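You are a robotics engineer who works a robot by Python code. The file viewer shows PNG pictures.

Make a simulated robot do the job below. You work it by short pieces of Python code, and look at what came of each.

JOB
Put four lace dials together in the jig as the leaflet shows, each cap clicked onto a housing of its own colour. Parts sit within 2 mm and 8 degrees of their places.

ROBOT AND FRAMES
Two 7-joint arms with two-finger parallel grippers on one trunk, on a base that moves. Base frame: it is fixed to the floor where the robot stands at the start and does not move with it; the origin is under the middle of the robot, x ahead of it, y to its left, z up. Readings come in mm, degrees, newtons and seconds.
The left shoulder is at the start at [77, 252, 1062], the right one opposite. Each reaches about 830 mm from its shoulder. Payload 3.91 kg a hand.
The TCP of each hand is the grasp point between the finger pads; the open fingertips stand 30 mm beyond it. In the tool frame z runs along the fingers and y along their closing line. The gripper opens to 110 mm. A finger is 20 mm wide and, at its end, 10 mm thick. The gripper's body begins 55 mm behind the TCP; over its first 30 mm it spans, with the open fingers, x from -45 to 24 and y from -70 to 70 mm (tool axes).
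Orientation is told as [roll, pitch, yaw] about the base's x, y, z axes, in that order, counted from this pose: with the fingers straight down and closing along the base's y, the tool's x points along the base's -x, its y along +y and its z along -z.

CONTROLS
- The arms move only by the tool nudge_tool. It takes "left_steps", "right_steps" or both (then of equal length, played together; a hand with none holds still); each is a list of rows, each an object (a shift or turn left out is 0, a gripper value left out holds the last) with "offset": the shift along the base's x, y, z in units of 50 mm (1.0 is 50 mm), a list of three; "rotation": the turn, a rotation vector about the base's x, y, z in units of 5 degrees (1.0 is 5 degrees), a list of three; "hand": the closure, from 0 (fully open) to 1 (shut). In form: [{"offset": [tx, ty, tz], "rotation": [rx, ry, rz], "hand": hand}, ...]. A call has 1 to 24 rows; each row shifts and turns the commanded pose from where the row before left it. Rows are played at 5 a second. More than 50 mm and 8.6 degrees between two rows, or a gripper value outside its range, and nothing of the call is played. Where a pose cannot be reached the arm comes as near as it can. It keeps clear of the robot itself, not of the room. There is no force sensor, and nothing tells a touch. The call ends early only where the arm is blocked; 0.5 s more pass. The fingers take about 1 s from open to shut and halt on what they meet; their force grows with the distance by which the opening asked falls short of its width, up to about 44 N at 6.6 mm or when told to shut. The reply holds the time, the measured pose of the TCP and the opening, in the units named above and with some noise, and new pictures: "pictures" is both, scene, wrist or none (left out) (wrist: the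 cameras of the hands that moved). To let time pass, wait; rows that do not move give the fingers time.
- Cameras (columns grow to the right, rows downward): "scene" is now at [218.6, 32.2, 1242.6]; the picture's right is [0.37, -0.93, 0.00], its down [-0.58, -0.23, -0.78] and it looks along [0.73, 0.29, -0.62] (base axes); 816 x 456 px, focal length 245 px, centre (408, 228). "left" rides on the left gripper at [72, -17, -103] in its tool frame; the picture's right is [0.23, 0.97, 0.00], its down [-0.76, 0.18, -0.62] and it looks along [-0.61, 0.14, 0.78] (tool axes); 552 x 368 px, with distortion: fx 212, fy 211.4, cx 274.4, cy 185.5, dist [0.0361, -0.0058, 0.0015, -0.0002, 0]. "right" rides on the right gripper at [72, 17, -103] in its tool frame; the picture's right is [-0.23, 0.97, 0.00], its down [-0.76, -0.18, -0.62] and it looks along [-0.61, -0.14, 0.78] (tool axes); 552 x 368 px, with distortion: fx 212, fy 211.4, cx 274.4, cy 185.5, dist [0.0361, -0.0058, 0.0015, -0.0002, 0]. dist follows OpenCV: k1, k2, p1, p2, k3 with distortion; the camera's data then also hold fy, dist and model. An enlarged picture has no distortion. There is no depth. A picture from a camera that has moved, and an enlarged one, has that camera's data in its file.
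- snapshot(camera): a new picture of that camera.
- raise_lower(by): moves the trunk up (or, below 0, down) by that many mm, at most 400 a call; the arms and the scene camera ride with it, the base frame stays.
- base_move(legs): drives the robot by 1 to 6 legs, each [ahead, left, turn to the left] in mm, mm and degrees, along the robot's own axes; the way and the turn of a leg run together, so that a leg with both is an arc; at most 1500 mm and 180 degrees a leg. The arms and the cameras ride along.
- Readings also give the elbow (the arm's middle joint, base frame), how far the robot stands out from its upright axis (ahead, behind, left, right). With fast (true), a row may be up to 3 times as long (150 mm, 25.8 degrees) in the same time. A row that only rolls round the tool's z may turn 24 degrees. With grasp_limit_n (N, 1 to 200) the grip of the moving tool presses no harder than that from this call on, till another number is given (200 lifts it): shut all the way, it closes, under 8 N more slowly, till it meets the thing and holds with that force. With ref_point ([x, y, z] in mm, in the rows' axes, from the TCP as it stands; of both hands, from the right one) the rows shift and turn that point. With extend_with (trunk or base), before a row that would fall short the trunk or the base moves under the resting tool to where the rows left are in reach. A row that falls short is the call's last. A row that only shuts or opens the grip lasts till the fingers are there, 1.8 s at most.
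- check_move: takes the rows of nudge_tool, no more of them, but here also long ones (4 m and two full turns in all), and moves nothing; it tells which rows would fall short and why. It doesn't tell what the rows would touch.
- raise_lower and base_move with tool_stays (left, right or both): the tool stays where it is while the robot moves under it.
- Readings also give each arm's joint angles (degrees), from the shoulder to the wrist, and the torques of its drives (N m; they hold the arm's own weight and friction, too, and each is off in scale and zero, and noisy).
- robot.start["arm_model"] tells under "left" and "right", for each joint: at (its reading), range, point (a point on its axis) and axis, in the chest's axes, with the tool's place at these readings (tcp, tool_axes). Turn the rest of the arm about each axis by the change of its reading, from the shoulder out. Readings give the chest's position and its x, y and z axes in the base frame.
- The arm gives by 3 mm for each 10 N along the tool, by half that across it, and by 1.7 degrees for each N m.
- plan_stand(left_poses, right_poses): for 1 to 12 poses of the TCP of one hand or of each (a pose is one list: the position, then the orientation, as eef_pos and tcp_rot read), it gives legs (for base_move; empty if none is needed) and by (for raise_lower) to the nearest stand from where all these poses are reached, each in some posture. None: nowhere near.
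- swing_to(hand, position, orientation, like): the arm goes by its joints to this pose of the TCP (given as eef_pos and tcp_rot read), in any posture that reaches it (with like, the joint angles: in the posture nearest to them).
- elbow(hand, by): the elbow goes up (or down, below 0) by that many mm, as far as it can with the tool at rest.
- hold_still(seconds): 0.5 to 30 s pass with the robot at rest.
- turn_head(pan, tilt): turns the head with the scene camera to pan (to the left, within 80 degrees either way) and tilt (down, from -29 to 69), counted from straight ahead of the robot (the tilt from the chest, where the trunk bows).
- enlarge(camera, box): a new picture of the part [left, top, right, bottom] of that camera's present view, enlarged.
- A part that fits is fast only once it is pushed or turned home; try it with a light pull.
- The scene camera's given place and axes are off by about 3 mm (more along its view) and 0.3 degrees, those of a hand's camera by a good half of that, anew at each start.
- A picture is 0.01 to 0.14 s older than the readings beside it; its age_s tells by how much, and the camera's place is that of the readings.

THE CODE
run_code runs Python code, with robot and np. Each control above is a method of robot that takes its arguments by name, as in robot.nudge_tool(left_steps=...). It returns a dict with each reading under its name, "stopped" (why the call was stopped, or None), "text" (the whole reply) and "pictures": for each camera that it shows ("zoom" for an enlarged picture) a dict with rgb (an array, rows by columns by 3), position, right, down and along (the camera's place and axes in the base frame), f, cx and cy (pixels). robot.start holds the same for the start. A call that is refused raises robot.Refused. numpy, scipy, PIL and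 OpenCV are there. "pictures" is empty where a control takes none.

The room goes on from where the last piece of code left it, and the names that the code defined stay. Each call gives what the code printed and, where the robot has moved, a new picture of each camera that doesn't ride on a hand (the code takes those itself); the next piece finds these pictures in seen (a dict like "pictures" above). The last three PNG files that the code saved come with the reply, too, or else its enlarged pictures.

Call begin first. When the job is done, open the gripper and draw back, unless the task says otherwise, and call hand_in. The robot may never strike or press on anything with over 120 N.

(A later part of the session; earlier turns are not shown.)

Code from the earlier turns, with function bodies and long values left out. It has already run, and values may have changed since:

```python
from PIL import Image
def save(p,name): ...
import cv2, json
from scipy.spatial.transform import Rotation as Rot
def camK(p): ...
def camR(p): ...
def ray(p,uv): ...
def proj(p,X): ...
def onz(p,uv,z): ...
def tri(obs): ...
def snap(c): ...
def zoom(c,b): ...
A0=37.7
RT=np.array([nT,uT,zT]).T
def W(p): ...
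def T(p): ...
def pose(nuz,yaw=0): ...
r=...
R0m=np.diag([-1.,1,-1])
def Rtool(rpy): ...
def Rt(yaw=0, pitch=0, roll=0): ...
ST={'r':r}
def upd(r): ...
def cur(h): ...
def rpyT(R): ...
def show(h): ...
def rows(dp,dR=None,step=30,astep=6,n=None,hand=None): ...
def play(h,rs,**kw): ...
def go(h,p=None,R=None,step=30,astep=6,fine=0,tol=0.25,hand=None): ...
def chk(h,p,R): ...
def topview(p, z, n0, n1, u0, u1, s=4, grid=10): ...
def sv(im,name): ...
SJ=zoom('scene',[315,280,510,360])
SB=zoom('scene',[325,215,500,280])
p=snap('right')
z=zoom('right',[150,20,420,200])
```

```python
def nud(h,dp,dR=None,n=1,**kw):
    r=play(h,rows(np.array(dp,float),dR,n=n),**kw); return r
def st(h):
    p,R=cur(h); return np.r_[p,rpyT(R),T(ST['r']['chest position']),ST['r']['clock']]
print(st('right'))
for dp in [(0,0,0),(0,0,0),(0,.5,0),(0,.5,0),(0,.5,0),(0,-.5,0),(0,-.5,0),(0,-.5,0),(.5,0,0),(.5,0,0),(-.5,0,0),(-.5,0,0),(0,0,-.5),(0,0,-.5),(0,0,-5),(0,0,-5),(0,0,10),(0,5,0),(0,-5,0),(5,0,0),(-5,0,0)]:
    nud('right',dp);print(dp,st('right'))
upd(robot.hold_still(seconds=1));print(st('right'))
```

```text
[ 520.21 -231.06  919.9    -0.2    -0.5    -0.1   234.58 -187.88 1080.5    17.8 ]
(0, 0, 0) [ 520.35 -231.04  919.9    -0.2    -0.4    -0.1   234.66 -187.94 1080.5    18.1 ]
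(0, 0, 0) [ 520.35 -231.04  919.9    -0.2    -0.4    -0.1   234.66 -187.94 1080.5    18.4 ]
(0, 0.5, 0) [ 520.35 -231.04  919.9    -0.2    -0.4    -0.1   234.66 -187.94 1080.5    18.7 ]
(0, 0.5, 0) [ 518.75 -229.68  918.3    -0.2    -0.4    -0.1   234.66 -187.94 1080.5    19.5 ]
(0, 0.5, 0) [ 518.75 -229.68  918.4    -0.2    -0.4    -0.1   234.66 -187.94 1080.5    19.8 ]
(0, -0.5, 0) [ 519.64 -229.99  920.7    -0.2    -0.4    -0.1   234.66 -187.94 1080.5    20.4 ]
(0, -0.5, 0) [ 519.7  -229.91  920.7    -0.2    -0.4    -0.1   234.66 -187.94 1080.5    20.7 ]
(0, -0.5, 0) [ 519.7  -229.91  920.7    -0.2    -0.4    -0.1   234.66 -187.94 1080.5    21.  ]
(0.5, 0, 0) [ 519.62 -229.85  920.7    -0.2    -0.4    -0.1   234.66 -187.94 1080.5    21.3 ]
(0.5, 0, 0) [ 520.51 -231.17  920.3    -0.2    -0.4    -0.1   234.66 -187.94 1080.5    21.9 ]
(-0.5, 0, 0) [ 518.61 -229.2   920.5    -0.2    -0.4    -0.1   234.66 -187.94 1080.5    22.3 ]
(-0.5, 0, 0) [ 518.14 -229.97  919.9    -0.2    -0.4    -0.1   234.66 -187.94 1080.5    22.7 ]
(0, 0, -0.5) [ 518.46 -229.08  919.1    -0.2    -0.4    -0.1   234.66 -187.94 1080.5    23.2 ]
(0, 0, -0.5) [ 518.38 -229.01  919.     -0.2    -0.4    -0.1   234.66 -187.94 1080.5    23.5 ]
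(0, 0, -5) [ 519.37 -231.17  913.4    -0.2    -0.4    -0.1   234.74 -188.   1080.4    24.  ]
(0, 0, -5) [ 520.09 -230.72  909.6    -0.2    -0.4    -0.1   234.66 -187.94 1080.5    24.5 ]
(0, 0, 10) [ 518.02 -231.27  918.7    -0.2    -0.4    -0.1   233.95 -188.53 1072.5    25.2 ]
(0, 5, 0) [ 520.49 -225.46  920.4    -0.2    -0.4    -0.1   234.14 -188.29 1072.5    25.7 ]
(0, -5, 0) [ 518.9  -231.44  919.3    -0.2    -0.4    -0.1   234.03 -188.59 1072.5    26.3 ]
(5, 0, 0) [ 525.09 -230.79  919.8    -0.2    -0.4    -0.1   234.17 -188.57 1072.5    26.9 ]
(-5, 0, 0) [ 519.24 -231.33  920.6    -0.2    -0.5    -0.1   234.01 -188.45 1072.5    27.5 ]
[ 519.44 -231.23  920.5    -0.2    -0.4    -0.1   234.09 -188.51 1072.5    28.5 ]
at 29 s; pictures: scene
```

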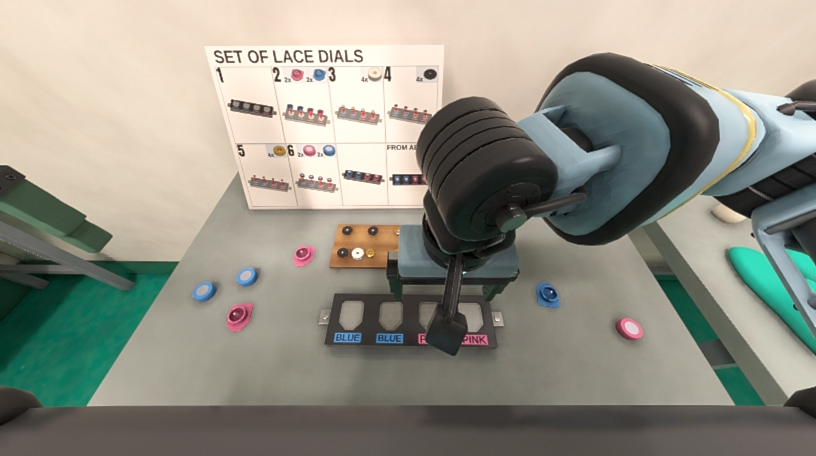

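```python
def gray(im): return cv2.cvtColor(np.ascontiguousarray(im),cv2.COLOR_RGB2GRAY).astype(np.float32)
def shift(a,b):
    w=np.eye(2,3,dtype=np.float32)
    cc,w=cv2.findTransformECC(cv2.GaussianBlur(gray(a),(0,0),1.5),cv2.GaussianBlur(gray(b),(0,0),1.5),w,cv2.MOTION_TRANSLATION,(3,100,1e-6),None,1)
    return -w[1,2],-w[0,2],cc
box=[215,30,345,130]
z0=zoom('right',box)
ref=topview(z0,810,468,545,-250,-195,s=5,grid=0);sv(ref,'a.png')
for dp in [(0,0,0),(0,.5,0),(0,.5,0),(0,.5,0),(0,-.5,0),(0,-.5,0),(0,-.5,0),(.5,0,0),(.5,0,0),(-.5,0,0),(-.5,0,0),(0,5,0),(0,-5,0),(5,0,0),(-5,0,0)]:
    nud('right',dp);z=zoom('right',box)
    a=shift(ref,topview(z,810,468,545,-250,-195,s=5,grid=0))
    zz=dict(z);zz.update({k:z0[k] for k in ('position','right','down','along')})
    b=shift(ref,topview(zz,810,468,545,-250,-195,s=5,grid=0))
    print(dp,st('right')[:6],'cam',T(z['position'])-T(z0['position']),'resid',np.array(a[:2])/5,'true',-np.array(b[:2])/5)
```

```text
(0, 0, 0) [ 519.44 -231.23  920.5    -0.2    -0.4    -0.1 ] cam [0. 0. 0.] resid [0.02 0.  ] true [-0.02 -0.  ]
(0, 0.5, 0) [ 518.64 -229.98  920.6    -0.2    -0.4    -0.1 ] cam [ 1.07 -0.58 -1.6 ] resid [ 0.71 -1.3 ] true [-0.2  1. ]
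(0, 0.5, 0) [ 518.63 -229.34  920.1    -0.2    -0.4    -0.1 ] cam [ 1.06  0.06 -2.1 ] resid [ 0.64 -1.45] true [-0.26  1.82]
(0, 0.5, 0) [ 518.57 -229.42  920.2    -0.2    -0.4    -0.1 ] cam [ 1.   -0.01 -2.1 ] resid [ 0.65 -1.37] true [-0.3   1.69]
(0, -0.5, 0) [ 518.57 -229.42  920.2    -0.2    -0.4    -0.1 ] cam [ 1.08 -0.08 -2.1 ] resid [ 0.71 -1.39] true [-0.25  1.64]
(0, -0.5, 0) [ 518.65 -229.48  920.2    -0.2    -0.4    -0.1 ] cam [ 1.08 -0.08 -2.1 ] resid [ 0.69 -1.39] true [-0.22  1.63]
(0, -0.5, 0) [ 518.12 -231.47  917.9    -0.2    -0.4    -0.1 ] cam [ 1.02 -1.29 -3.1 ] resid [ 0.95 -1.98] true [-0.75  0.51]
(0.5, 0, 0) [ 517.98 -231.49  918.1    -0.2    -0.4    -0.1 ] cam [ 0.8  -1.25 -3.  ] resid [ 0.94 -1.9 ] true [-0.89  0.47]
(0.5, 0, 0) [ 520.1  -231.36  918.6    -0.2    -0.4    -0.1 ] cam [ 2.39 -0.83 -1.9 ] resid [ 1.65 -1.29] true [0.17 0.6 ]
(-0.5, 0, 0) [ 520.65 -230.65  919.3    -0.2    -0.4    -0.1 ] cam [ 1.15 -1.78 -0.9 ] resid [ 0.52 -2.22] true [0.35 0.52]
(-0.5, 0, 0) [ 518.78 -231.6   919.9    -0.2    -0.4    -0.1 ] cam [-0.36  0.03 -1.7 ] resid [ 0.07 -0.38] true [-0.61  0.45]
(0, 5, 0) [ 517.94 -226.15  918.9    -0.2    -0.4    -0.1 ] cam [-0.1   4.12 -1.9 ] resid [-0.19 -2.13] true [-0.8   6.26]
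(0, -5, 0) [ 517.32 -231.36  918.9    -0.2    -0.4    -0.1 ] cam [-1.18 -1.36 -2.9 ] resid [-0.15 -2.16] true [-1.86  0.84]
(5, 0, 0) [ 524.16 -231.34  918.4    -0.2    -0.4    -0.1 ] cam [ 4.62 -2.69 -3.1 ] resid [-0.6  -2.46] true [5.02 0.03]
(-5, 0, 0) [ 519.41 -232.09  918.1    -0.2    -0.4    -0.1 ] cam [ 0.61 -1.99 -2.  ] resid [ 0.55 -1.54] true [-0.46 -0.18]
at 36 s; pictures: scene, a.png
```

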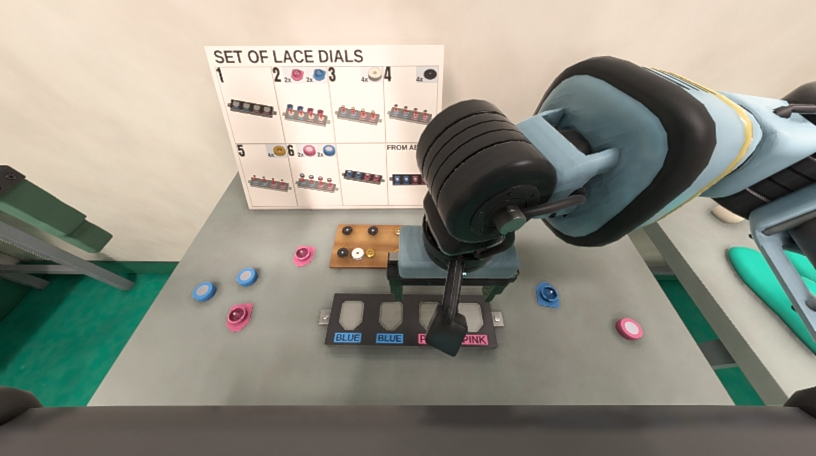

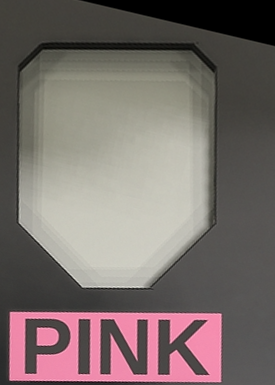

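```python
CMD={}
def sync(h):
    p,R=cur(h);CMD[h]=[p.copy(),R.copy()]
sync('left');CMD['right']=[np.array([519.4,-231.2,919.4]),cur('right')[1]]
def go(h,p=None,R=None,step=30,astep=6,hand=None,n=None,**kw):
    p0,Rc=CMD[h]
    p=p0 if p is None else np.array(p,float)
    R=Rc if R is None else R
    r=play(h,rows(p-p0,R@Rc.T,step,astep,hand=hand,n=n),**kw)
    CMD[h]=[p.copy(),R.copy()]
    e=cur(h)[0]-p
    if r['stopped'] or np.linalg.norm(e)>4.5: print('go: off by',e,r['stopped'])
    return r
def rel(h,dp,**kw): return go(h,CMD[h][0]+np.array(dp,float),**kw)
def zoomat(c,X,half,base=None):
    # enlarge around table-frame points X (list), margin half px
    if base is None: base=snap(c)
    uv=proj(base,np.atleast_2d(X)@RT.T)
    H,Wd=base['rgb'].shape[:2]
    b=[max(0,uv[:,0].min()-half),max(0,uv[:,1].min()-half),min(Wd,uv[:,0].max()+half),min(H,uv[:,1].max()+half)]
    if b[2]-b[0]<8 or b[3]-b[1]<8: return None
    return zoom(c,b)
sv(topview(SJ,810,455,560,-330,-50,s=3.5),'a.png')
CAL={'right':[],'left':[]}
def calshot(h):
    upd(robot.hold_still(seconds=0.5))
    b=snap(h);zs=[]
    for u in (-100,-160,-220,-280):
        uv=proj(b,W([478,u,810]))[0]
        Xc=(W([478,u,810])-b['position'])@camR(b)
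        if Xc[2]>50 and 5<uv[0]<547 and 5<uv[1]<230:
            zs.append(zoomat(h,[[470,u-26,810],[470,u+26,810],[490,u-26,810],[490,u+26,810]],8,b))
        else: zs.append(None)
    CAL[h].append(dict(base=b,zs=zs,tcp=cur(h),cmd=[x.copy() for x in CMD[h]]))
calshot('right')
for (p,y,pi,ro) in [([480,-280,890],0,0,0),([480,-220,880],0,0,0),([490,-160,880],0,0,0),([490,-110,890],0,0,0),([480,-190,950],0,0,0),
   ([480,-190,900],40,0,0),([480,-190,900],80,0,0),([480,-190,900],-40,0,0),([480,-190,900],-80,0,0)]:
    go('right',p,Rt(y,pi,ro));calshot('right');print(st('right')[:6],cur('right')[0]-p,ST['r']['right_joint angles'],[z is not None for z in CAL['right'][-1]['zs']])
save(CAL['right'][-1]['base'],'b.png');save(CAL['right'][2]['zs'][2],'c.png')
```

```text
[ 480.11 -278.68  890.1    -0.1     0.1    -0.2 ] [0.11 1.32 0.1 ] [121.3, 29.8, -85.6, 139.5, -87.3, 93.3, -69.7] [True, True, True, True]
[ 480.25 -218.    881.5     0.1     0.1    -0.1 ] [0.25 2.   1.5 ] [120.1, 18.0, -86.8, 131.9, -89.7, 93.0, -65.6] [True, True, True, True]
[ 491.63 -160.44  878.5     0.1     0.1    -0.1 ] [ 1.63 -0.44 -1.5 ] [120.8, 7.9, -87.7, 121.1, -90.1, 92.3, -66.3] [True, True, True, True]
[ 491.1  -110.11  890.2     0.1     0.1    -0.1 ] [ 1.1  -0.11  0.2 ] [121.6, -0.6, -86.8, 112.4, -89.3, 92.9, -66.4] [True, True, True, True]
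[ 480.45 -188.96  951.5     0.1     0.1    -0.1 ] [0.45 1.04 1.5 ] [126.0, 11.9, -78.0, 125.7, -79.4, 97.9, -64.5] [True, True, True, True]
[ 478.46 -189.57  898.8     0.2     0.2    39.9 ] [-1.54  0.43 -1.2 ] [119.5, 12.0, -83.2, 127.2, -87.9, 96.4, -104.2] [True, True, True, True]
[ 479.99 -189.23  900.3     0.4     0.3    79.8 ] [-0.01  0.77  0.3 ] [118.7, 11.9, -82.4, 127.2, -88.1, 97.7, -144.1] [True, True, True, False]
[ 479.4  -189.67  901.      0.1     0.1   -40.2 ] [-0.6   0.33  1.  ] [122.8, 12.4, -84.0, 127.5, -86.0, 94.4, -24.1] [True, True, True, True]
[ 479.73 -190.55  899.5    -0.      0.3   -79.9 ] [-0.27 -0.55 -0.5 ] [123.2, 12.5, -84.5, 127.6, -86.0, 93.8, 15.8] [False, True, True, True]
at 55 s; pictures: scene, a.png, b.png, c.png
```

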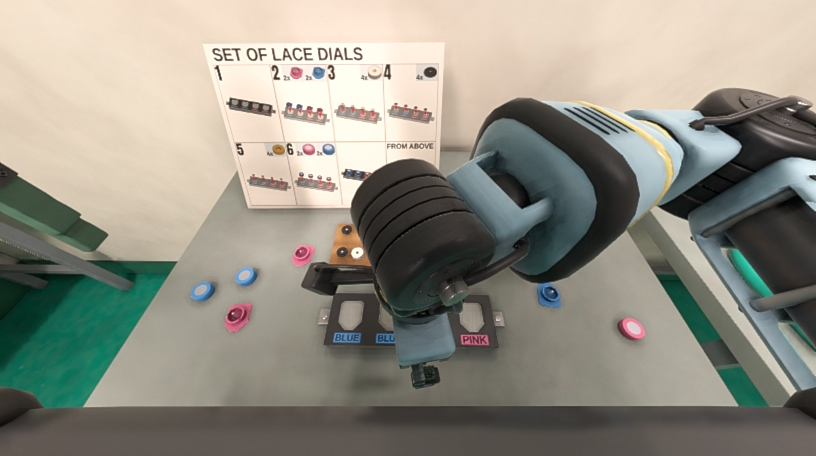

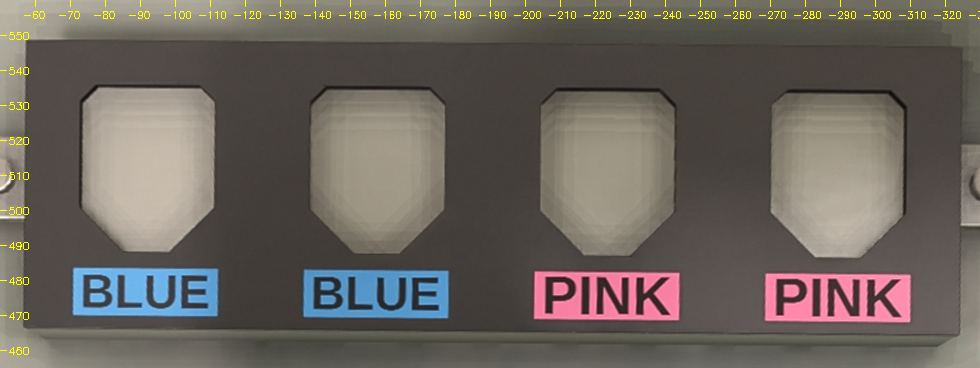

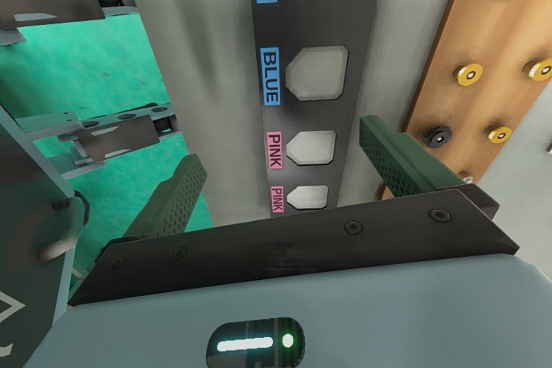

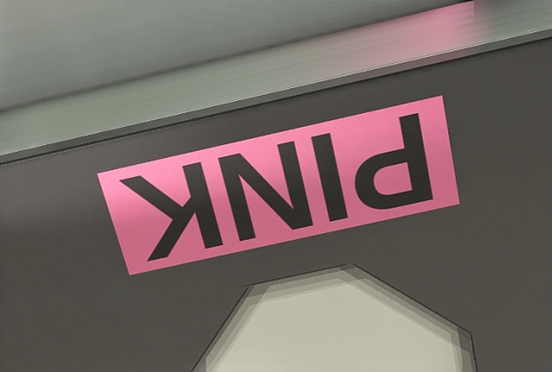

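```python
for (p,y,pi,ro) in [([480,-190,900],0,0,0),([490,-190,900],0,-25,0),([480,-190,900],0,20,0),([490,-190,910],0,0,25),([490,-190,910],0,0,-25),([500,-130,900],0,-20,20),([490,-250,900],30,15,-15),([490,-250,880],0,0,0)]:
    go('right',p,Rt(y,pi,ro));calshot('right');print(st('right')[:6],cur('right')[0]-p,[z is not None for z in CAL['right'][-1]['zs']])
from scipy.optimize import least_squares
from scipy.ndimage import map_coordinates
ZJ=810.
def sampleT(p,X,img):
    X=np.asarray(X,float);sh=X.shape[:-1]
    uv=proj(p,X.reshape(-1,3)@RT.T)
    H,Wd=img.shape[:2]
    ok=(uv[:,0]>1)&(uv[:,0]<Wd-2)&(uv[:,1]>1)&(uv[:,1]<H-2)
    v=map_coordinates(img,[uv[:,1],uv[:,0]],order=1,mode='nearest');v[~ok]=np.nan
    return v.reshape(sh)
def label_corners(p,k,zj=None,partial=False):
    zj=ZJ if zj is None else zj
    uc=-91.5-66*k;nc=476.
    s=5;n0,n1,u0,u1=nc-14,nc+14,uc-29,uc+29
    im=topview(p,zj,n0,n1,u0,u1,s=s,grid=0).astype(np.float32)
    col=(im[...,2]-im[...,0]) if k<2 else (im[...,0]-im[...,1])
    m=(col>0.45*np.percentile(col,92)).astype(np.uint8)
    if np.percentile(col,92)<25: return None
    nl,lab,stt,cen=cv2.connectedComponentsWithStats(cv2.morphologyEx(m,cv2.MORPH_CLOSE,np.ones((3,3),np.uint8)))
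    if nl<2: return None
    i=1+np.argmax(stt[1:,4]);x,y,w,h,a=stt[i]
    if not(38<w/s<45 and 11.5<h/s<16.5): return None
    rect=cv2.minAreaRect(np.argwhere(lab==i)[:,::-1].astype(np.float32));bp=cv2.boxPoints(rect)
    c=np.c_[n1-bp[:,1]/s,u1-bp[:,0]/s];cc=c.mean(0)
    order=[np.argmax((c-cc)@np.array(d)) for d in [(3,1),(3,-1),(-3,-1),(-3,1)]]
    c=c[order]
    rgb=np.asarray(p['rgb']).astype(np.float32);g=rgb@np.array([.299,.587,.114],np.float32)
    lines=[]
    for j in range(4):
        a,b=c[j],c[(j+1)%4];t=(b-a)/np.linalg.norm(b-a);nn=np.array([t[1],-t[0]])
        if nn@(a-cc)<0: nn=-nn
        ts=np.linspace(.08,.92,40);ds=np.arange(-0.9,0.91,0.05)
        Q=a+ts[:,None,None]*(b-a)+ds[None,:,None]*nn
        v=sampleT(p,np.concatenate([Q,np.full(Q.shape[:2]+(1,),zj)],-1),g)
        gr=-np.gradient(v,axis=1);pts=[]
        for q,gg in zip(Q,gr):
            if np.isnan(gg).any() or gg.max()<2: continue
            wt=np.clip(gg-0.4*gg.max(),0,None);pts.append((q*wt[:,None]).sum(0)/wt.sum())
        if len(pts)<25: return None
        l=cv2.fitLine(np.array(pts,np.float32),cv2.DIST_HUBER,0.05,0.001,0.001).ravel().astype(float)
        res=(np.array(pts)-l[2:])@np.array([l[1],-l[0]])
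        if np.percentile(abs(res),80)>0.2: return None
        lines.append(l)
    out=[]
    for j in range(4):
        l1,l2=lines[j-1],lines[j]
        t=np.linalg.solve(np.c_[l1[:2],-l2[:2]],l2[2:]-l1[2:]);out.append(np.r_[l1[2:]+t[0]*l1[:2],zj])
    out=np.array(out)
    uv=proj(p,out@RT.T);K,d=camK(p)
    return cv2.undistortPoints(uv[:,None,:],K,d)[:,0],out
for c in CAL['right']:
    c['obs']={}
    for k,z in enumerate(c['zs']):
        if z is None: continue
        o=label_corners(z,k)
        if o is not None: c['obs'][k]=o[0]
    print({k:label_corners(c['zs'][k],k)[1].mean(0)[:2].round(1).tolist() for k in c['obs']})
```

```text
[ 479.81 -190.61  900.      0.1     0.3     0.1 ] [-0.19 -0.61  0.  ] [True, True, True, True]
[ 488.57 -190.56  901.2     0.2   -22.1    -0.1 ] [-1.43 -0.56  1.2 ] [True, True, True, True]
[ 478.4  -189.65  899.6     0.3    23.     -0.1 ] [-1.6   0.35 -0.4 ] [True, True, True, True]
[ 487.3  -191.22  910.8    24.8     2.9     0.9 ] [-2.7  -1.22  0.8 ] [True, True, True, True]
[ 488.47 -189.22  910.9   -24.8     2.5    -1.4 ] [-1.53  0.78  0.9 ] [True, True, True, True]
[ 498.67 -130.24  899.6    19.8   -17.3     0.8 ] [-1.33 -0.24 -0.4 ] [True, True, True, False]
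go: off by [-3.87  1.67  2.  ] None
[ 486.13 -248.33  901.9   -15.2    17.6    29.1 ] [-3.87  1.67  1.9 ] [True, True, True, True]
[ 487.03 -249.78  879.7    -0.1     2.8    -0.1 ] [-2.97  0.22 -0.3 ] [True, True, True, True]
{1: [476.7, -152.0], 2: [476.4, -219.6], 3: [476.1, -287.2]}
{1: [479.4, -149.6], 2: [478.9, -217.0], 3: [478.4, -284.5]}
{1: [479.8, -151.0], 2: [479.5, -219.8], 3: [479.1, -288.6]}
{1: [478.9, -157.2], 2: [478.5, -225.6], 3: [478.2, -294.1]}
{0: [480.5, -91.9], 1: [480.1, -160.4], 2: [479.8, -229.0], 3: [479.4, -297.7]}
{0: [478.0, -87.2], 1: [477.7, -154.1], 2: [477.2, -221.1], 3: [476.8, -288.1]}
{1: [478.0, -155.5], 2: [477.7, -222.8], 3: [477.4, -290.4]}
{0: [476.2, -85.4], 1: [475.8, -152.8], 2: [475.4, -220.4]}
{1: [479.3, -155.1], 2: [478.9, -222.8], 3: [478.5, -290.5]}
{1: [478.6, -157.3], 2: [478.1, -225.0], 3: [477.5, -292.6]}
{1: [477.9, -155.0], 2: [477.4, -222.7], 3: [477.1, -290.5]}
{1: [480.9, -154.3], 2: [480.6, -222.5], 3: [480.2, -290.7]}
{1: [476.9, -155.4], 2: [476.5, -222.9]}
{0: [479.1, -85.1], 1: [478.8, -152.8], 2: [478.4, -220.7], 3: [478.1, -288.7]}
{1: [477.7, -156.7], 2: [477.0, -224.0], 3: [476.5, -291.3]}
{0: [479.6, -88.2], 1: [479.4, -156.3], 2: [479.2, -224.7]}
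{2: [475.6, -219.5], 3: [475.2, -287.0]}
{1: [478.6, -150.2], 2: [478.1, -218.5], 3: [477.7, -286.9]}
at 76 s; pictures: scene, 229_zoom.png, 230_zoom.png, 231_zoom.png
```

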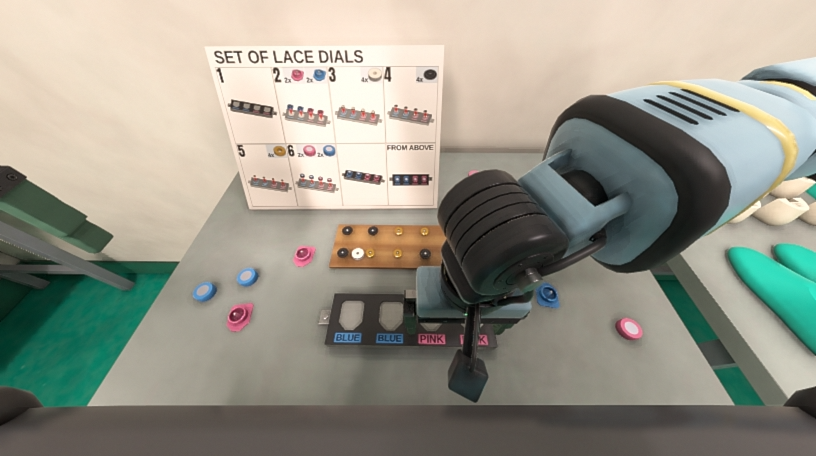

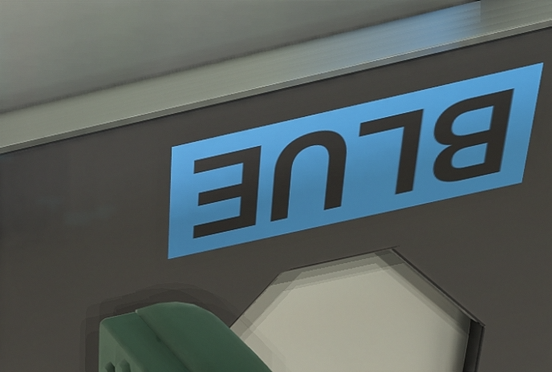

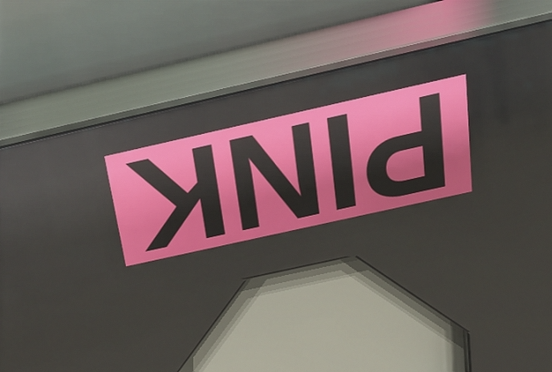

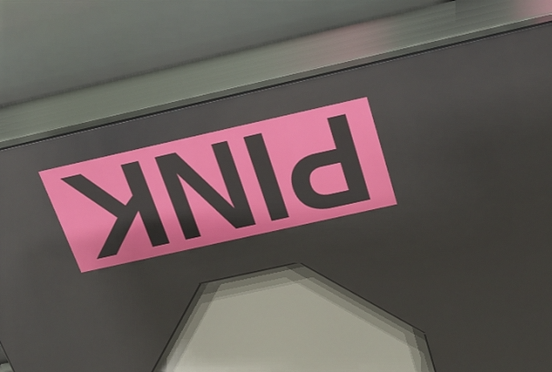

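```python
def jigpts(J,k):
    n0,u0,z0,yw,pit,w,h=J
    loc=np.array([[h/2,w/2],[h/2,-w/2],[-h/2,-w/2],[-h/2,w/2]])+[0,(1.5-k)*pit]
    c,s=np.cos(np.radians(yw)),np.sin(np.radians(yw))
    return np.c_[n0+c*loc[:,0]-s*loc[:,1],u0+s*loc[:,0]+c*loc[:,1],np.full(4,z0)]
for c in CAL['right'][:8]:
    p,R=c['tcp'];b=c['base']
    print(R.T@(b['position']-W(p)),(R.T@camR(b)).T.ravel().round(4).tolist())
def nominal(h):
    M=np.mean([c['tcp'][1].T@camR(c['base']) for c in CAL[h]],0);U,_,V=np.linalg.svd(M)
    t=np.mean([c['tcp'][1].T@(c['base']['position']-W(c['tcp'][0])) for c in CAL[h]],0)
    return U@V,t
def bundle(h,Jfix=None,rs=0.1):
    Rn,tn=nominal(h);tn0=np.array([72,17 if h=='right' else -17,-103.])
    cs=[c for c in CAL[h] if c['obs']]
    def res(x,det=False):
        J=x[:7] if Jfix is None else Jfix;dt=x[7:10];dr=Rot.from_rotvec(np.radians(x[10:13])).as_matrix();out=[];px=[];dv=[]
        for i,c in enumerate(cs):
            d=x[13+6*i:19+6*i]
            Rtl=camR(c['base'])@Rn.T
            p=0.5*(W(c['tcp'][0])+c['base']['position']-Rtl@tn)+d[:3]
            Rtl=Rot.from_rotvec(np.radians(d[3:])).as_matrix()@Rtl
            C=p+Rtl@(tn0+dt);Rc=Rtl@Rn@dr
            for k,o in c['obs'].items():
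                Xc=(jigpts(J,k)@RT.T-C)@Rc
                px.append((Xc[:,:2]/Xc[:,2:]-o).ravel()*212)
            out+= [d[:3]/0.6,d[3:]/rs];dv.append(np.r_[d,T(p)-c['cmd'][0]])
        px=np.concatenate(px)
        if det: return px,np.array(dv)
        return np.concatenate(out+[px/0.06,dt/2.5,x[10:13]/0.3]+([x[:7]-Jfix] if Jfix is not None else []))
    x0=np.r_[[478,-189,813,-0.3,66,41.3,13.5],np.zeros(6+6*len(cs))]
    s=least_squares(res,x0,loss='soft_l1',f_scale=2)
    cov=np.linalg.inv(s.jac.T@s.jac);px,dv=res(s.x,True)
    print('J',s.x[:7],np.sqrt(np.diag(cov))[:7]);print('dt,dr',s.x[7:13],np.sqrt(np.diag(cov))[7:13]);print('px rms',px.std(),abs(px).max());print(dv)
    return s.x[:7],dict(Rn=Rn,tn=tn,t=tn0+s.x[7:10],R=Rn@Rot.from_rotvec(np.radians(s.x[10:13])).as_matrix())
print(nominal('right'))
J,HE_R=bundle('right')
```

```text
[  72.85   16.03 -104.47] [-0.2259, 0.9741, -0.0013, -0.7622, -0.1776, -0.6225, -0.6067, -0.1396, 0.7826]
[  72.23   15.16 -102.  ] [-0.2268, 0.9739, 0.0011, -0.761, -0.1766, -0.6243, -0.6078, -0.1425, 0.7813]
[  73.18   14.87 -104.85] [-0.2273, 0.9739, -0.0028, -0.7606, -0.1792, -0.6239, -0.6081, -0.1397, 0.7815]
[  72.91   15.55 -104.95] [-0.227, 0.9739, -0.001, -0.7616, -0.1781, -0.6231, -0.6071, -0.1407, 0.7821]
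[  72.58   14.66 -103.65] [-0.2267, 0.974, -0.0021, -0.7611, -0.1784, -0.6235, -0.6077, -0.1397, 0.7818]
[  73.19   15.51 -102.55] [-0.2273, 0.9739, -0.0009, -0.7616, -0.1784, -0.6229, -0.6068, -0.141, 0.7823]
[  73.67   14.34 -102.39] [-0.226, 0.9742, 0.0006, -0.7633, -0.1767, -0.6214, -0.6053, -0.1409, 0.7835]
[  74.55   17.93 -102.29] [-0.2295, 0.9733, 0.0016, -0.7612, -0.1785, -0.6234, -0.6066, -0.1443, 0.7818]
(array([[-0.23, -0.76, -0.61],
       [ 0.97, -0.18, -0.14],
       [-0.  , -0.62,  0.78]]), array([  72.9 ,   15.65, -103.28]))
J [ 477.05 -188.64  819.8    -0.55   63.87   39.94   12.98] [0.31 0.3  0.77 0.12 0.23 0.15 0.05]
dt,dr [-0.99 -2.69  1.17 -0.15  0.    0.23] [0.41 0.35 0.63 0.05 0.08 0.09]
px rms 0.016875330819475027 0.060045657194708335
[[-0.47 -0.15  0.03 -0.05 -0.02 -0.08 -0.15 -0.36 -0.59]
 [-0.19 -0.39  0.63 -0.    0.01  0.09  0.13  0.81  0.14]
 [ 0.62 -0.75 -0.67 -0.03 -0.02 -0.03  0.24  0.77  1.66]
 [-0.54  0.71  0.72  0.03  0.02 -0.01  1.66  0.46  0.06]
 [-0.51 -0.29 -0.99 -0.    0.02 -0.04  0.75 -0.39 -0.57]
 [ 0.48 -0.45 -0.52  0.01 -0.01  0.01  0.43  0.37  0.62]
 [-0.61  0.74  0.51  0.03  0.04 -0.03 -1.54  0.61 -1.21]
 [ 0.56 -0.48 -0.17 -0.02 -0.03 -0.01 -0.97 -0.6  -0.32]
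 [ 0.5  -0.54 -0.15  0.03  0.02 -0.01  0.19 -0.58  0.58]
 [-0.21  0.06  0.01  0.02  0.02  0.06  0.3  -0.99 -0.44]
 [ 0.13  0.67  0.02  0.01 -0.03  0.   -0.17 -0.33 -0.01]
 [-0.32  0.09 -0.03 -0.04  0.   -0.01 -1.57 -0.04  0.84]
 [-0.24  0.19  0.3   0.01  0.01  0.01 -1.73 -0.15  0.  ]
 [ 0.02  0.11 -0.28  0.06  0.03  0.01 -2.15 -1.65  0.76]
 [-0.   -0.15  0.18 -0.05 -0.06  0.07 -1.78  0.02  0.36]
 [ 0.19  0.11  0.37  0.03  0.01 -0.06 -1.43 -0.06  0.07]
 [ 0.6   0.26 -0.32  0.03 -0.   -0.03 -3.56  1.55  1.03]
 [ 0.04  0.32  0.24  0.01 -0.01  0.04 -2.63  0.52  0.76]]
at 76 s; pictures: none, as the robot has not moved
```

```python
ZJ=819.6
def go(h,p=None,R=None,step=30,astep=6,hand=None,n=None,sync_ok=True,**kw):
    p0,Rc=CMD[h]
    p=p0 if p is None else np.array(p,float)
    R=Rc if R is None else R
    r=play(h,rows(p-p0,R@Rc.T,step,astep,hand=hand,n=n),**kw)
    CMD[h]=[p.copy(),R.copy()]
    pm,Rm=cur(h);e=pm-p;ea=np.degrees(Rot.from_matrix(Rm@R.T).magnitude())
    if r['stopped'] or np.linalg.norm(e)>4.0 or ea>0.9:
        print('go: off by',e,round(ea,2),r['stopped'],[l for l in r['text'].split('\n') if not l.startswith(('left_','right_','clock','chest','head','stands','robot x','trunk','left j','right j'))])
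        if sync_ok: sync(h)
    return r
sync('right');CMD['right'][0]=np.array([487.3,-249.6,880.4])
go('right',[490,-250,930],Rt(0));go('right',[500,-500,960],Rt(0));show('right')
go('left',[490,-100,930],Rt(0));show('left')
def calshot(h):
    upd(robot.hold_still(seconds=0.5))
    b=snap(h);zs=[];ob={}
    for k in range(4):
        X=jigpts(J,k)
        uv=proj(b,W(X.mean(0)))[0];Xc=(W(X.mean(0))-b['position'])@camR(b)
        if Xc[2]>50 and 5<uv[0]<547 and 5<uv[1]<230:
            z=zoomat(h,X,12,b);zs.append(z)
            o=label_corners(z,k)
            if o is not None: ob[k]=o[0]
        else: zs.append(None)
    CAL[h].append(dict(base=b,zs=zs,tcp=cur(h),cmd=[x.copy() for x in CMD[h]],obs=ob))
for (p,y,pi,ro) in [([480,-100,900],0,0,0),([480,-160,890],0,0,0),([490,-220,890],0,0,0),([490,-270,900],0,0,0),([480,-190,950],0,0,0),
   ([480,-190,910],40,0,0),([480,-190,910],80,0,0),([480,-190,910],-40,0,0),([480,-190,910],-80,0,0),([480,-190,910],0,0,0),
   ([490,-190,910],0,-18,0),([480,-190,910],0,20,0),([490,-190,920],0,0,25),([490,-190,920],0,0,-25),([490,-130,910],-30,15,15),([490,-130,890],0,0,0)]:
    go('left',p,Rt(y,pi,ro));calshot('left');print(st('left')[:6],cur('left')[0]-p,list(CAL['left'][-1]['obs']))
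save(CAL['left'][-1]['base'],'a.png')
```

```text
go: off by [ 3.74 -2.07 -2.3 ] 0.33 None []
right pos [ 503.74 -502.07  957.7 ] rpy [ 0.1  0.3 -0.1] w 110.0 q [141.8, 78.9, -90.7, 140.7, -72.9, 98.7, -116.4] stop None
left pos [ 488.43 -100.97  927.7 ] rpy [0.3 0.  0.5] w 110.1 q [130.3, 28.9, -86.2, 135.9, 100.7, -90.4, 107.2] stop None
[479.99 -99.12 897.8    0.1    0.1   -0.1 ] [-0.01  0.88 -2.2 ] [0, 1, 2, 3]
go: off by [-3.45  0.98 -2.8 ] 0.33 None []
[ 476.65 -158.72  887.7     0.1     0.1    -0.1 ] [-3.35  1.28 -2.3 ] [0, 1, 2, 3]
[ 491.82 -218.73  890.1    -0.4     0.      0.  ] [1.82 1.27 0.1 ] [0, 1, 2, 3]
[ 490.18 -268.27  901.1    -0.4     0.      0.  ] [0.18 1.73 1.1 ] [0, 1, 2, 3]
[ 483.74 -189.61  950.8    -0.3     0.      0.  ] [3.74 0.39 0.8 ] [0, 1, 2, 3]
[ 481.99 -189.26  911.8    -0.2    -0.1    40.  ] [1.99 0.74 1.8 ] [0, 1, 2]
go: off by [ 4.88 -1.24  1.8 ] 2.92 None ['left hand out of reach, approached as far as the arm can: row 7 (row 7: joint 1, 7 at its end (1 is at the shoulder); short by 2.0 mm and 3.0 degrees)']
[ 484.56 -191.    911.7     0.3     0.     76.8 ] [ 4.56 -1.    1.7 ] [0, 1, 2]
[ 480.24 -189.56  909.9     0.1     0.    -40.  ] [ 0.24  0.44 -0.1 ] [0, 1, 2]
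[ 480.67 -190.64  910.3     0.     -0.1   -79.8 ] [ 0.67 -0.64  0.3 ] [1, 2, 3]
[ 479.31 -189.46  909.7     0.2     0.     -0.2 ] [-0.69  0.54 -0.3 ] [0, 1, 2, 3]
[ 491.17 -190.3   909.9     0.3   -17.9    -0.2 ] [ 1.17 -0.3  -0.1 ] [0, 1, 2, 3]
[ 480.94 -191.11  911.2    -0.3    20.1    -0.3 ] [ 0.94 -1.11  1.2 ] [1, 2]
[ 490.05 -190.44  919.2    25.4     0.2    -0.2 ] [ 0.05 -0.44 -0.8 ] [0, 1, 2, 3]
[ 491.16 -190.16  921.    -24.8    -0.1    -0.3 ] [ 1.16 -0.16  1.  ] [0, 1, 2, 3]
[ 488.57 -129.89  910.4    15.1    15.3   -29.8 ] [-1.43  0.11  0.4 ] [0, 1]
[ 490.   -130.49  889.9     0.2     0.3    -0.1 ] [ 0.   -0.49 -0.1 ] [0, 1, 2, 3]
at 119 s; pictures: scene, a.png
```

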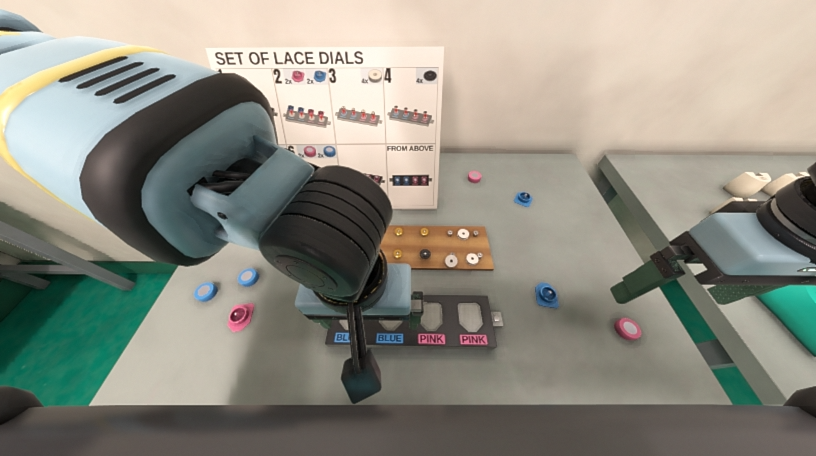

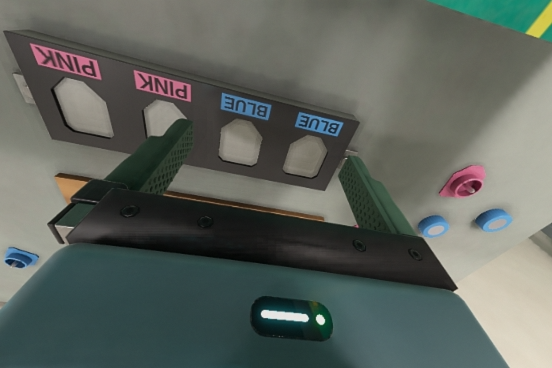

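```python
print(nominal('left'))
JL,HE_L=bundle('left')
```

```text
(array([[ 0.23, -0.76, -0.61],
       [ 0.97,  0.18,  0.14],
       [-0.  , -0.62,  0.78]]), array([  72.54,  -16.61, -103.4 ]))
J [ 476.87 -187.23  818.54   -0.53   64.11   40.09   13.04] [0.31 0.3  0.9  0.14 0.26 0.16 0.05]
dt,dr [ 3.54  1.15 -4.51  0.03  0.17 -0.12] [0.45 0.38 0.81 0.05 0.1  0.11]
px rms 0.017436455437958374 0.10078151918137723
[[-0.37 -0.25 -1.08 -0.07  0.01 -0.02 -0.57  0.85 -2.92]
 [ 0.08 -0.55 -0.33  0.04  0.04  0.04 -0.5   0.62  0.44]
 [-0.25 -0.83  0.5  -0.01 -0.02 -0.03  1.26  1.06  0.13]
 [ 0.12  0.26  0.22 -0.03 -0.03 -0.06  1.41  1.62  0.64]
 [-0.39  0.01  0.05  0.04  0.04  0.02  2.38  0.21  1.04]
 [-0.05 -0.13  0.31  0.02  0.04  0.02  1.69  0.26  1.86]
 [ 0.08  0.26 -0.59 -0.05 -0.04 -0.02  0.43  0.92  0.03]
 [ 0.08  0.55  0.17  0.02 -0.    0.06  0.79  0.69  0.15]
 [-0.19  0.07  0.18 -0.02 -0.    0.02  0.06  0.1   0.8 ]
 [ 0.44  0.48 -0.11 -0.01 -0.05 -0.02  0.33  0.36 -0.01]
 [-0.39 -0.45 -0.32  0.04  0.03 -0.05  0.76  0.04 -0.26]
 [-0.41  0.32 -0.16  0.02  0.02  0.11  1.2  -0.65  0.67]
 [-0.09  0.12  0.67  0.06  0.02  0.08  0.41 -1.04 -0.1 ]
 [-0.08 -0.29  0.3  -0.03 -0.01  0.02  0.55  0.1   1.08]
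 [ 0.78 -0.24 -0.2  -0.01 -0.02 -0.08 -0.8  -0.07 -0.02]
 [ 0.9   0.58  0.19 -0.01 -0.07 -0.08  0.65 -0.33 -0.73]]
at 119 s; pictures: none, as the robot has not moved
```

```python
HE={'left':HE_L,'right':HE_R}
def toolpic(h,p):
    # picture with pose in tool frame (proj uses whatever frame the pose is in)
    q=dict(p);R=HE[h]['R'];q['position']=HE[h]['t'];q['right'],q['down'],q['along']=R.T;return q
def grip(h,w,wait=0,**kw):
    r=play(h,[{"hand":float(np.clip(1-w/110,0,1))}]+[{}]*wait,**kw);return r[h+'_gripper_width']
def drawpoly(im,uv,col=(255,255,0),closed=True,sc=1):
    cv2.polylines(im,[np.round((uv+0.5)*sc*16-8).astype(np.int32)],closed,col,1,cv2.LINE_AA,4)
def up(im,sc=2): return cv2.resize(np.ascontiguousarray(im),None,fx=sc,fy=sc,interpolation=cv2.INTER_CUBIC)
FP={}
for h,nm in (('left','a.png'),('right','b.png')):
    w=grip(h,24);print(h,w)
    z=zoom(h,[228,122,320,183]);q=toolpic(h,z);FP[h,24]=(q,w)
    im=up(z['rgb'])
    for s in (1,-1):
        drawpoly(im,proj(q,[[10,s*w/2,30],[-10,s*w/2,30],[-10,s*w/2,10],[10,s*w/2,10]]),sc=2)
    sv(im,nm)
```

```text
left 24.4
right 24.4
at 121 s; pictures: scene, a.png, b.png
```

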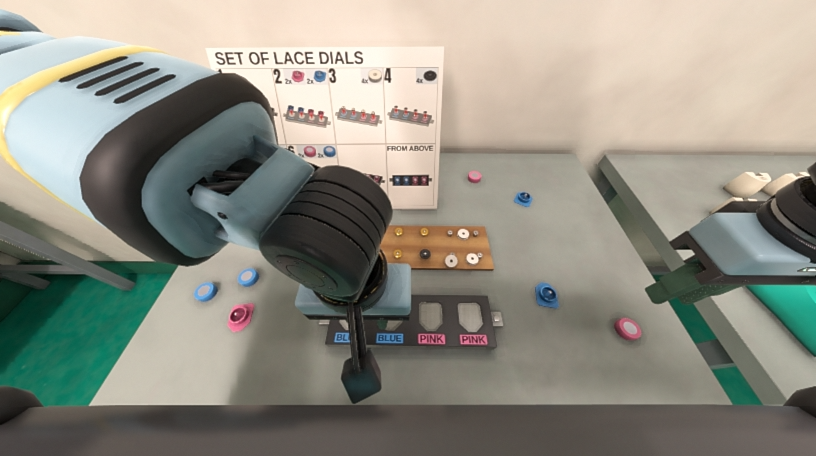

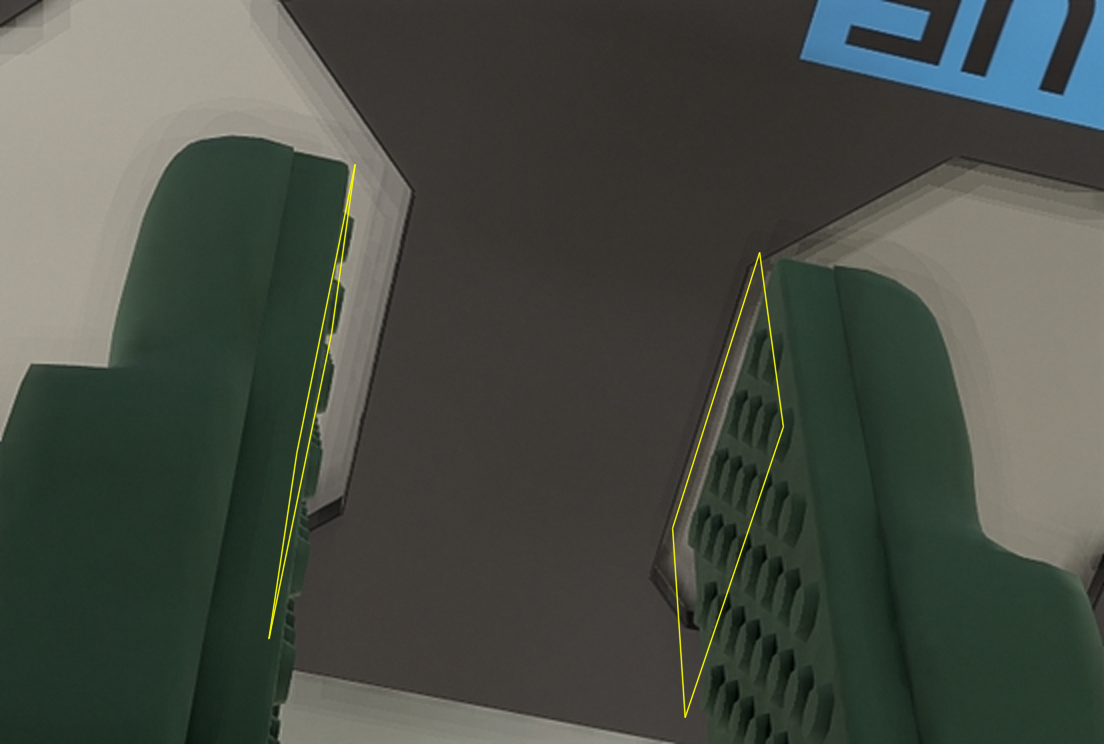

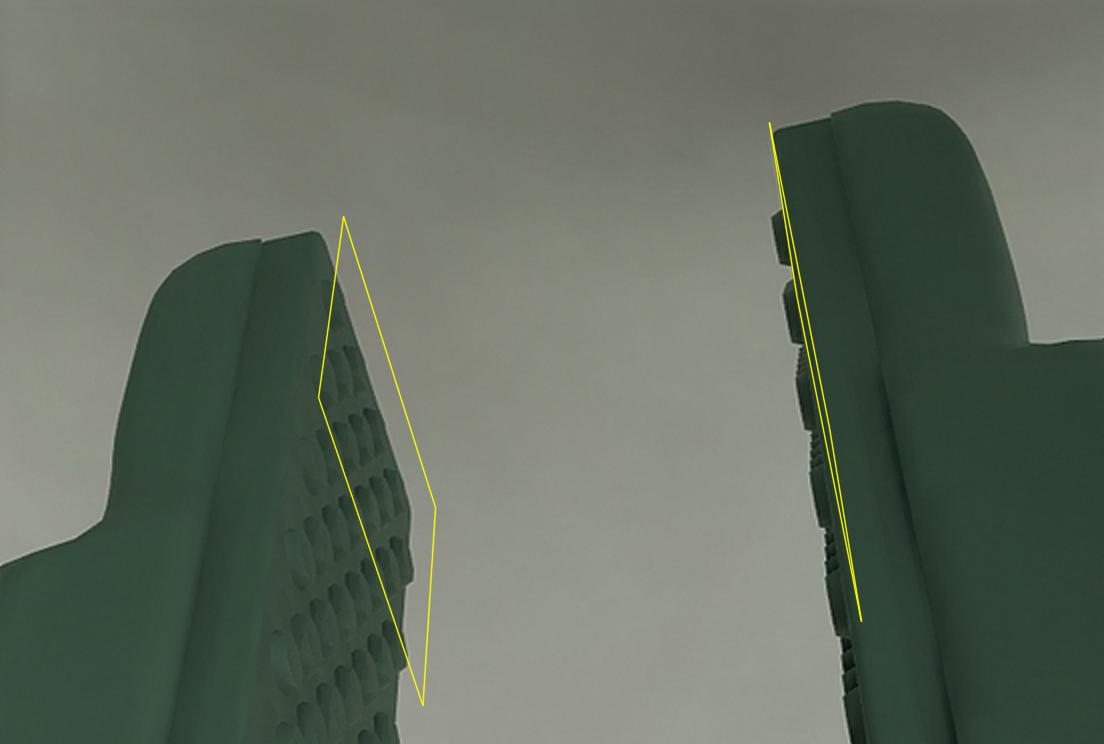

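```python
ims=[]
for h in ('left','right'):
    w=grip(h,100);b=toolpic(h,snap(h));row=[]
    for s in (-1,1):
        uv=proj(b,[[10,s*w/2,30]])[0]
        z=zoom(h,[uv[0]-46,uv[1]-30,uv[0]+46,uv[1]+31]);q=toolpic(h,z);FP[h,100,s]=(q,w)
        c=proj(q,[[10,s*w/2,30]])[0];x0,y0=int(c[0])-50,int(c[1])-50
        im=up(z['rgb'][y0:y0+100,x0:x0+100],5)
        drawpoly(im,proj(q,[[10,s*w/2,30],[-10,s*w/2,30],[-10,s*w/2,10],[10,s*w/2,10]])-[x0,y0],sc=5)
        FP[h,100,s]+=((x0,y0),);row.append(im)
    ims.append(np.hstack(row))
sv(np.vstack(ims),'a.png')
ims=[]
for h in ('left','right'):
    q,w=FP[h,24];row=[]
    for s in (-1,1):
        c=proj(q,[[10,s*w/2,30]])[0];x0,y0=int(c[0])-50,int(c[1])-50
        im=up(q['rgb'][y0:y0+100,x0:x0+100],5)
        drawpoly(im,proj(q,[[10,s*w/2,30],[-10,s*w/2,30],[-10,s*w/2,10],[10,s*w/2,10]])-[x0,y0],sc=5)
        FP[h,24,s]=(q,w,(x0,y0));row.append(im)
    ims.append(np.hstack(row))
sv(np.vstack(ims),'b.png')
```

```text
at 123 s; pictures: scene, a.png, b.png
```

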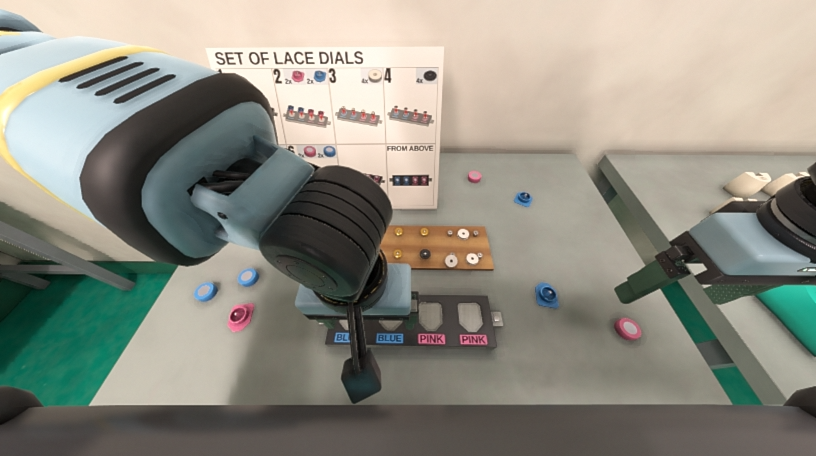

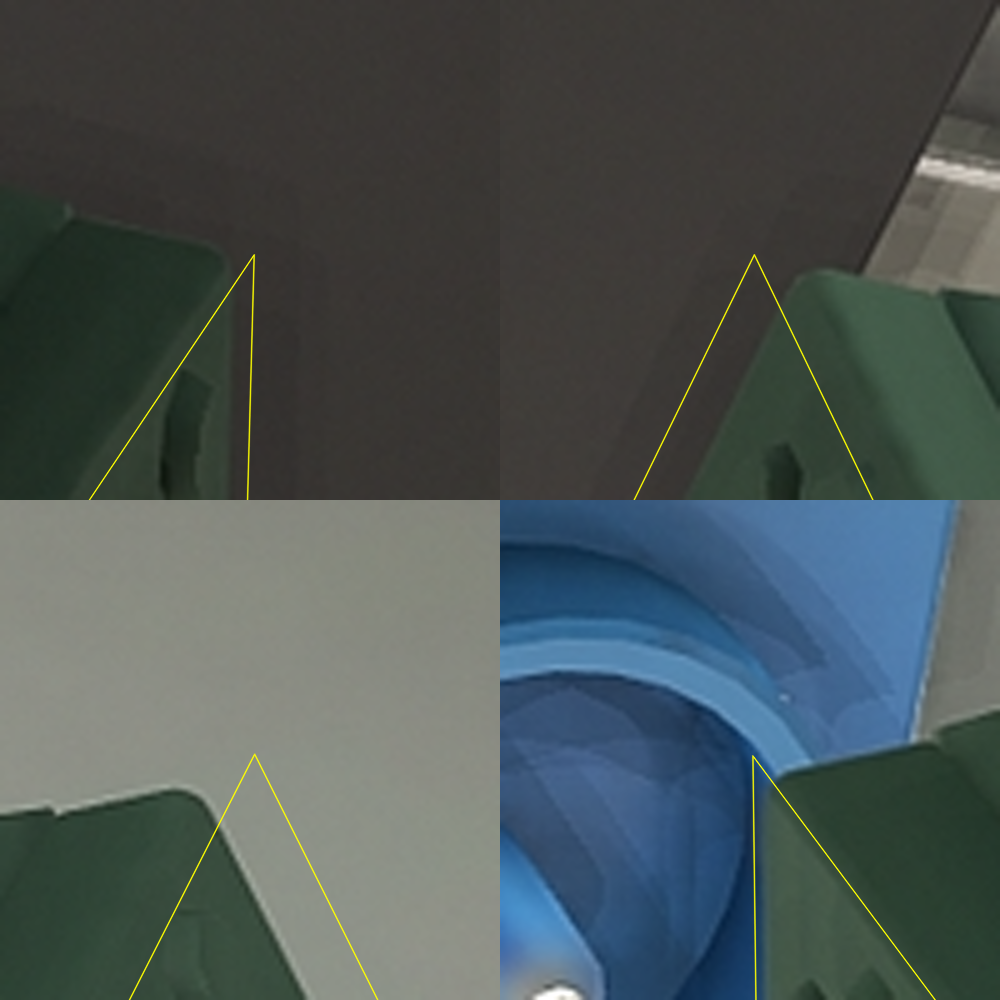

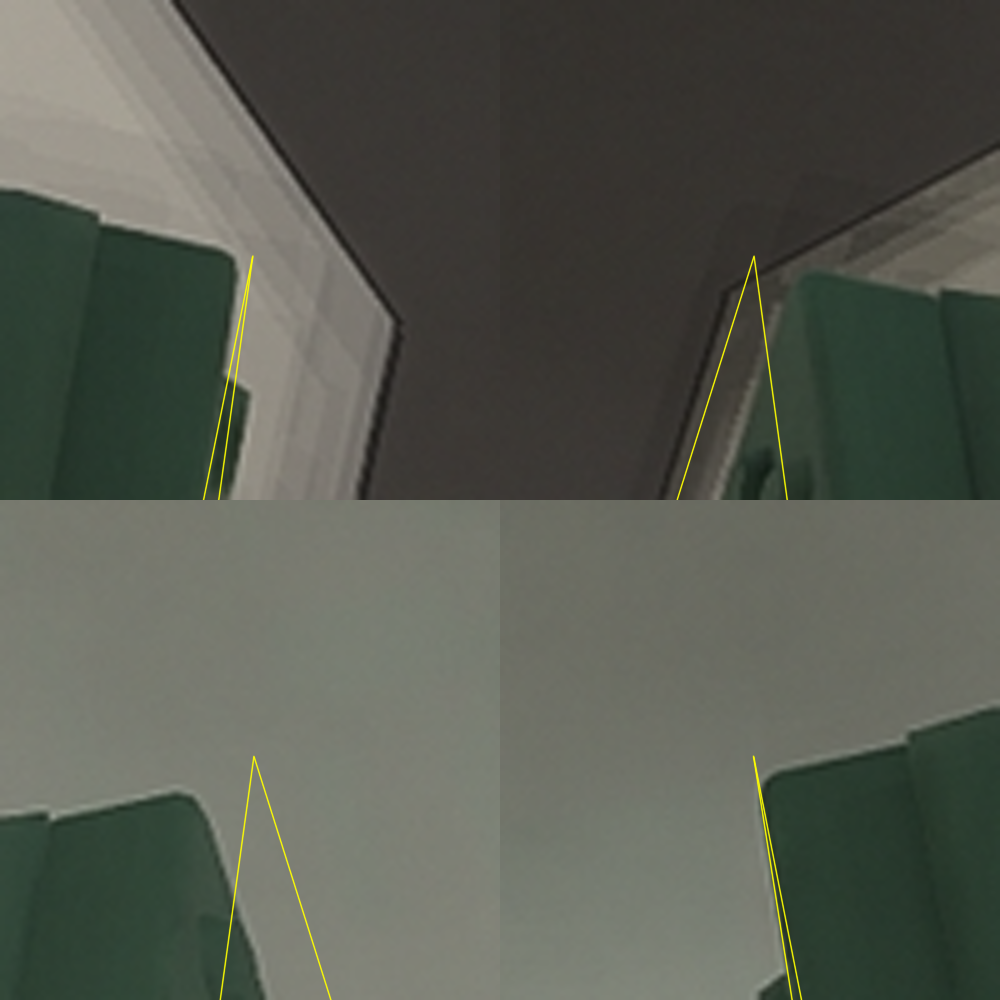

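```python
px={('left',100,-1):(70,217),('left',100,1):(440,292),('left',24,-1):(100,224),('left',24,1):(440,297),
    ('right',100,-1):(56,317),('right',100,1):(438,245),('right',24,-1):(50,322),('right',24,1):(408,244)}
for h in ('left','right'):
    def f(x):
        o=[]
        for ww in (100,24):
            for s in (-1,1):
                q,w,xy=FP[h,ww,s];uv=(np.array(px[h,ww,s])+.5)/5-.5+xy
                o.append(proj(q,[[x[0],x[1]+s*(w/2+x[2]),x[3]]])[0]-uv)
        return np.concatenate(o)
    s=least_squares(f,[10,0,4,30]);print(h,s.x,s.fun,[FP[h,ww,1][1] for ww in (100,24)])
```

```text
left [10.56  0.36  3.96 28.79] [ 0.28 -0.34  0.1   0.69 -0.17 -0.23 -0.22 -0.07] [99.5, 24.4]
right [10.   -0.63  4.02 28.83] [-0.18  0.62 -0.47 -0.99  0.36  0.28  0.32  0.18] [100.1, 24.4]
at 123 s; pictures: none, as the robot has not moved
```

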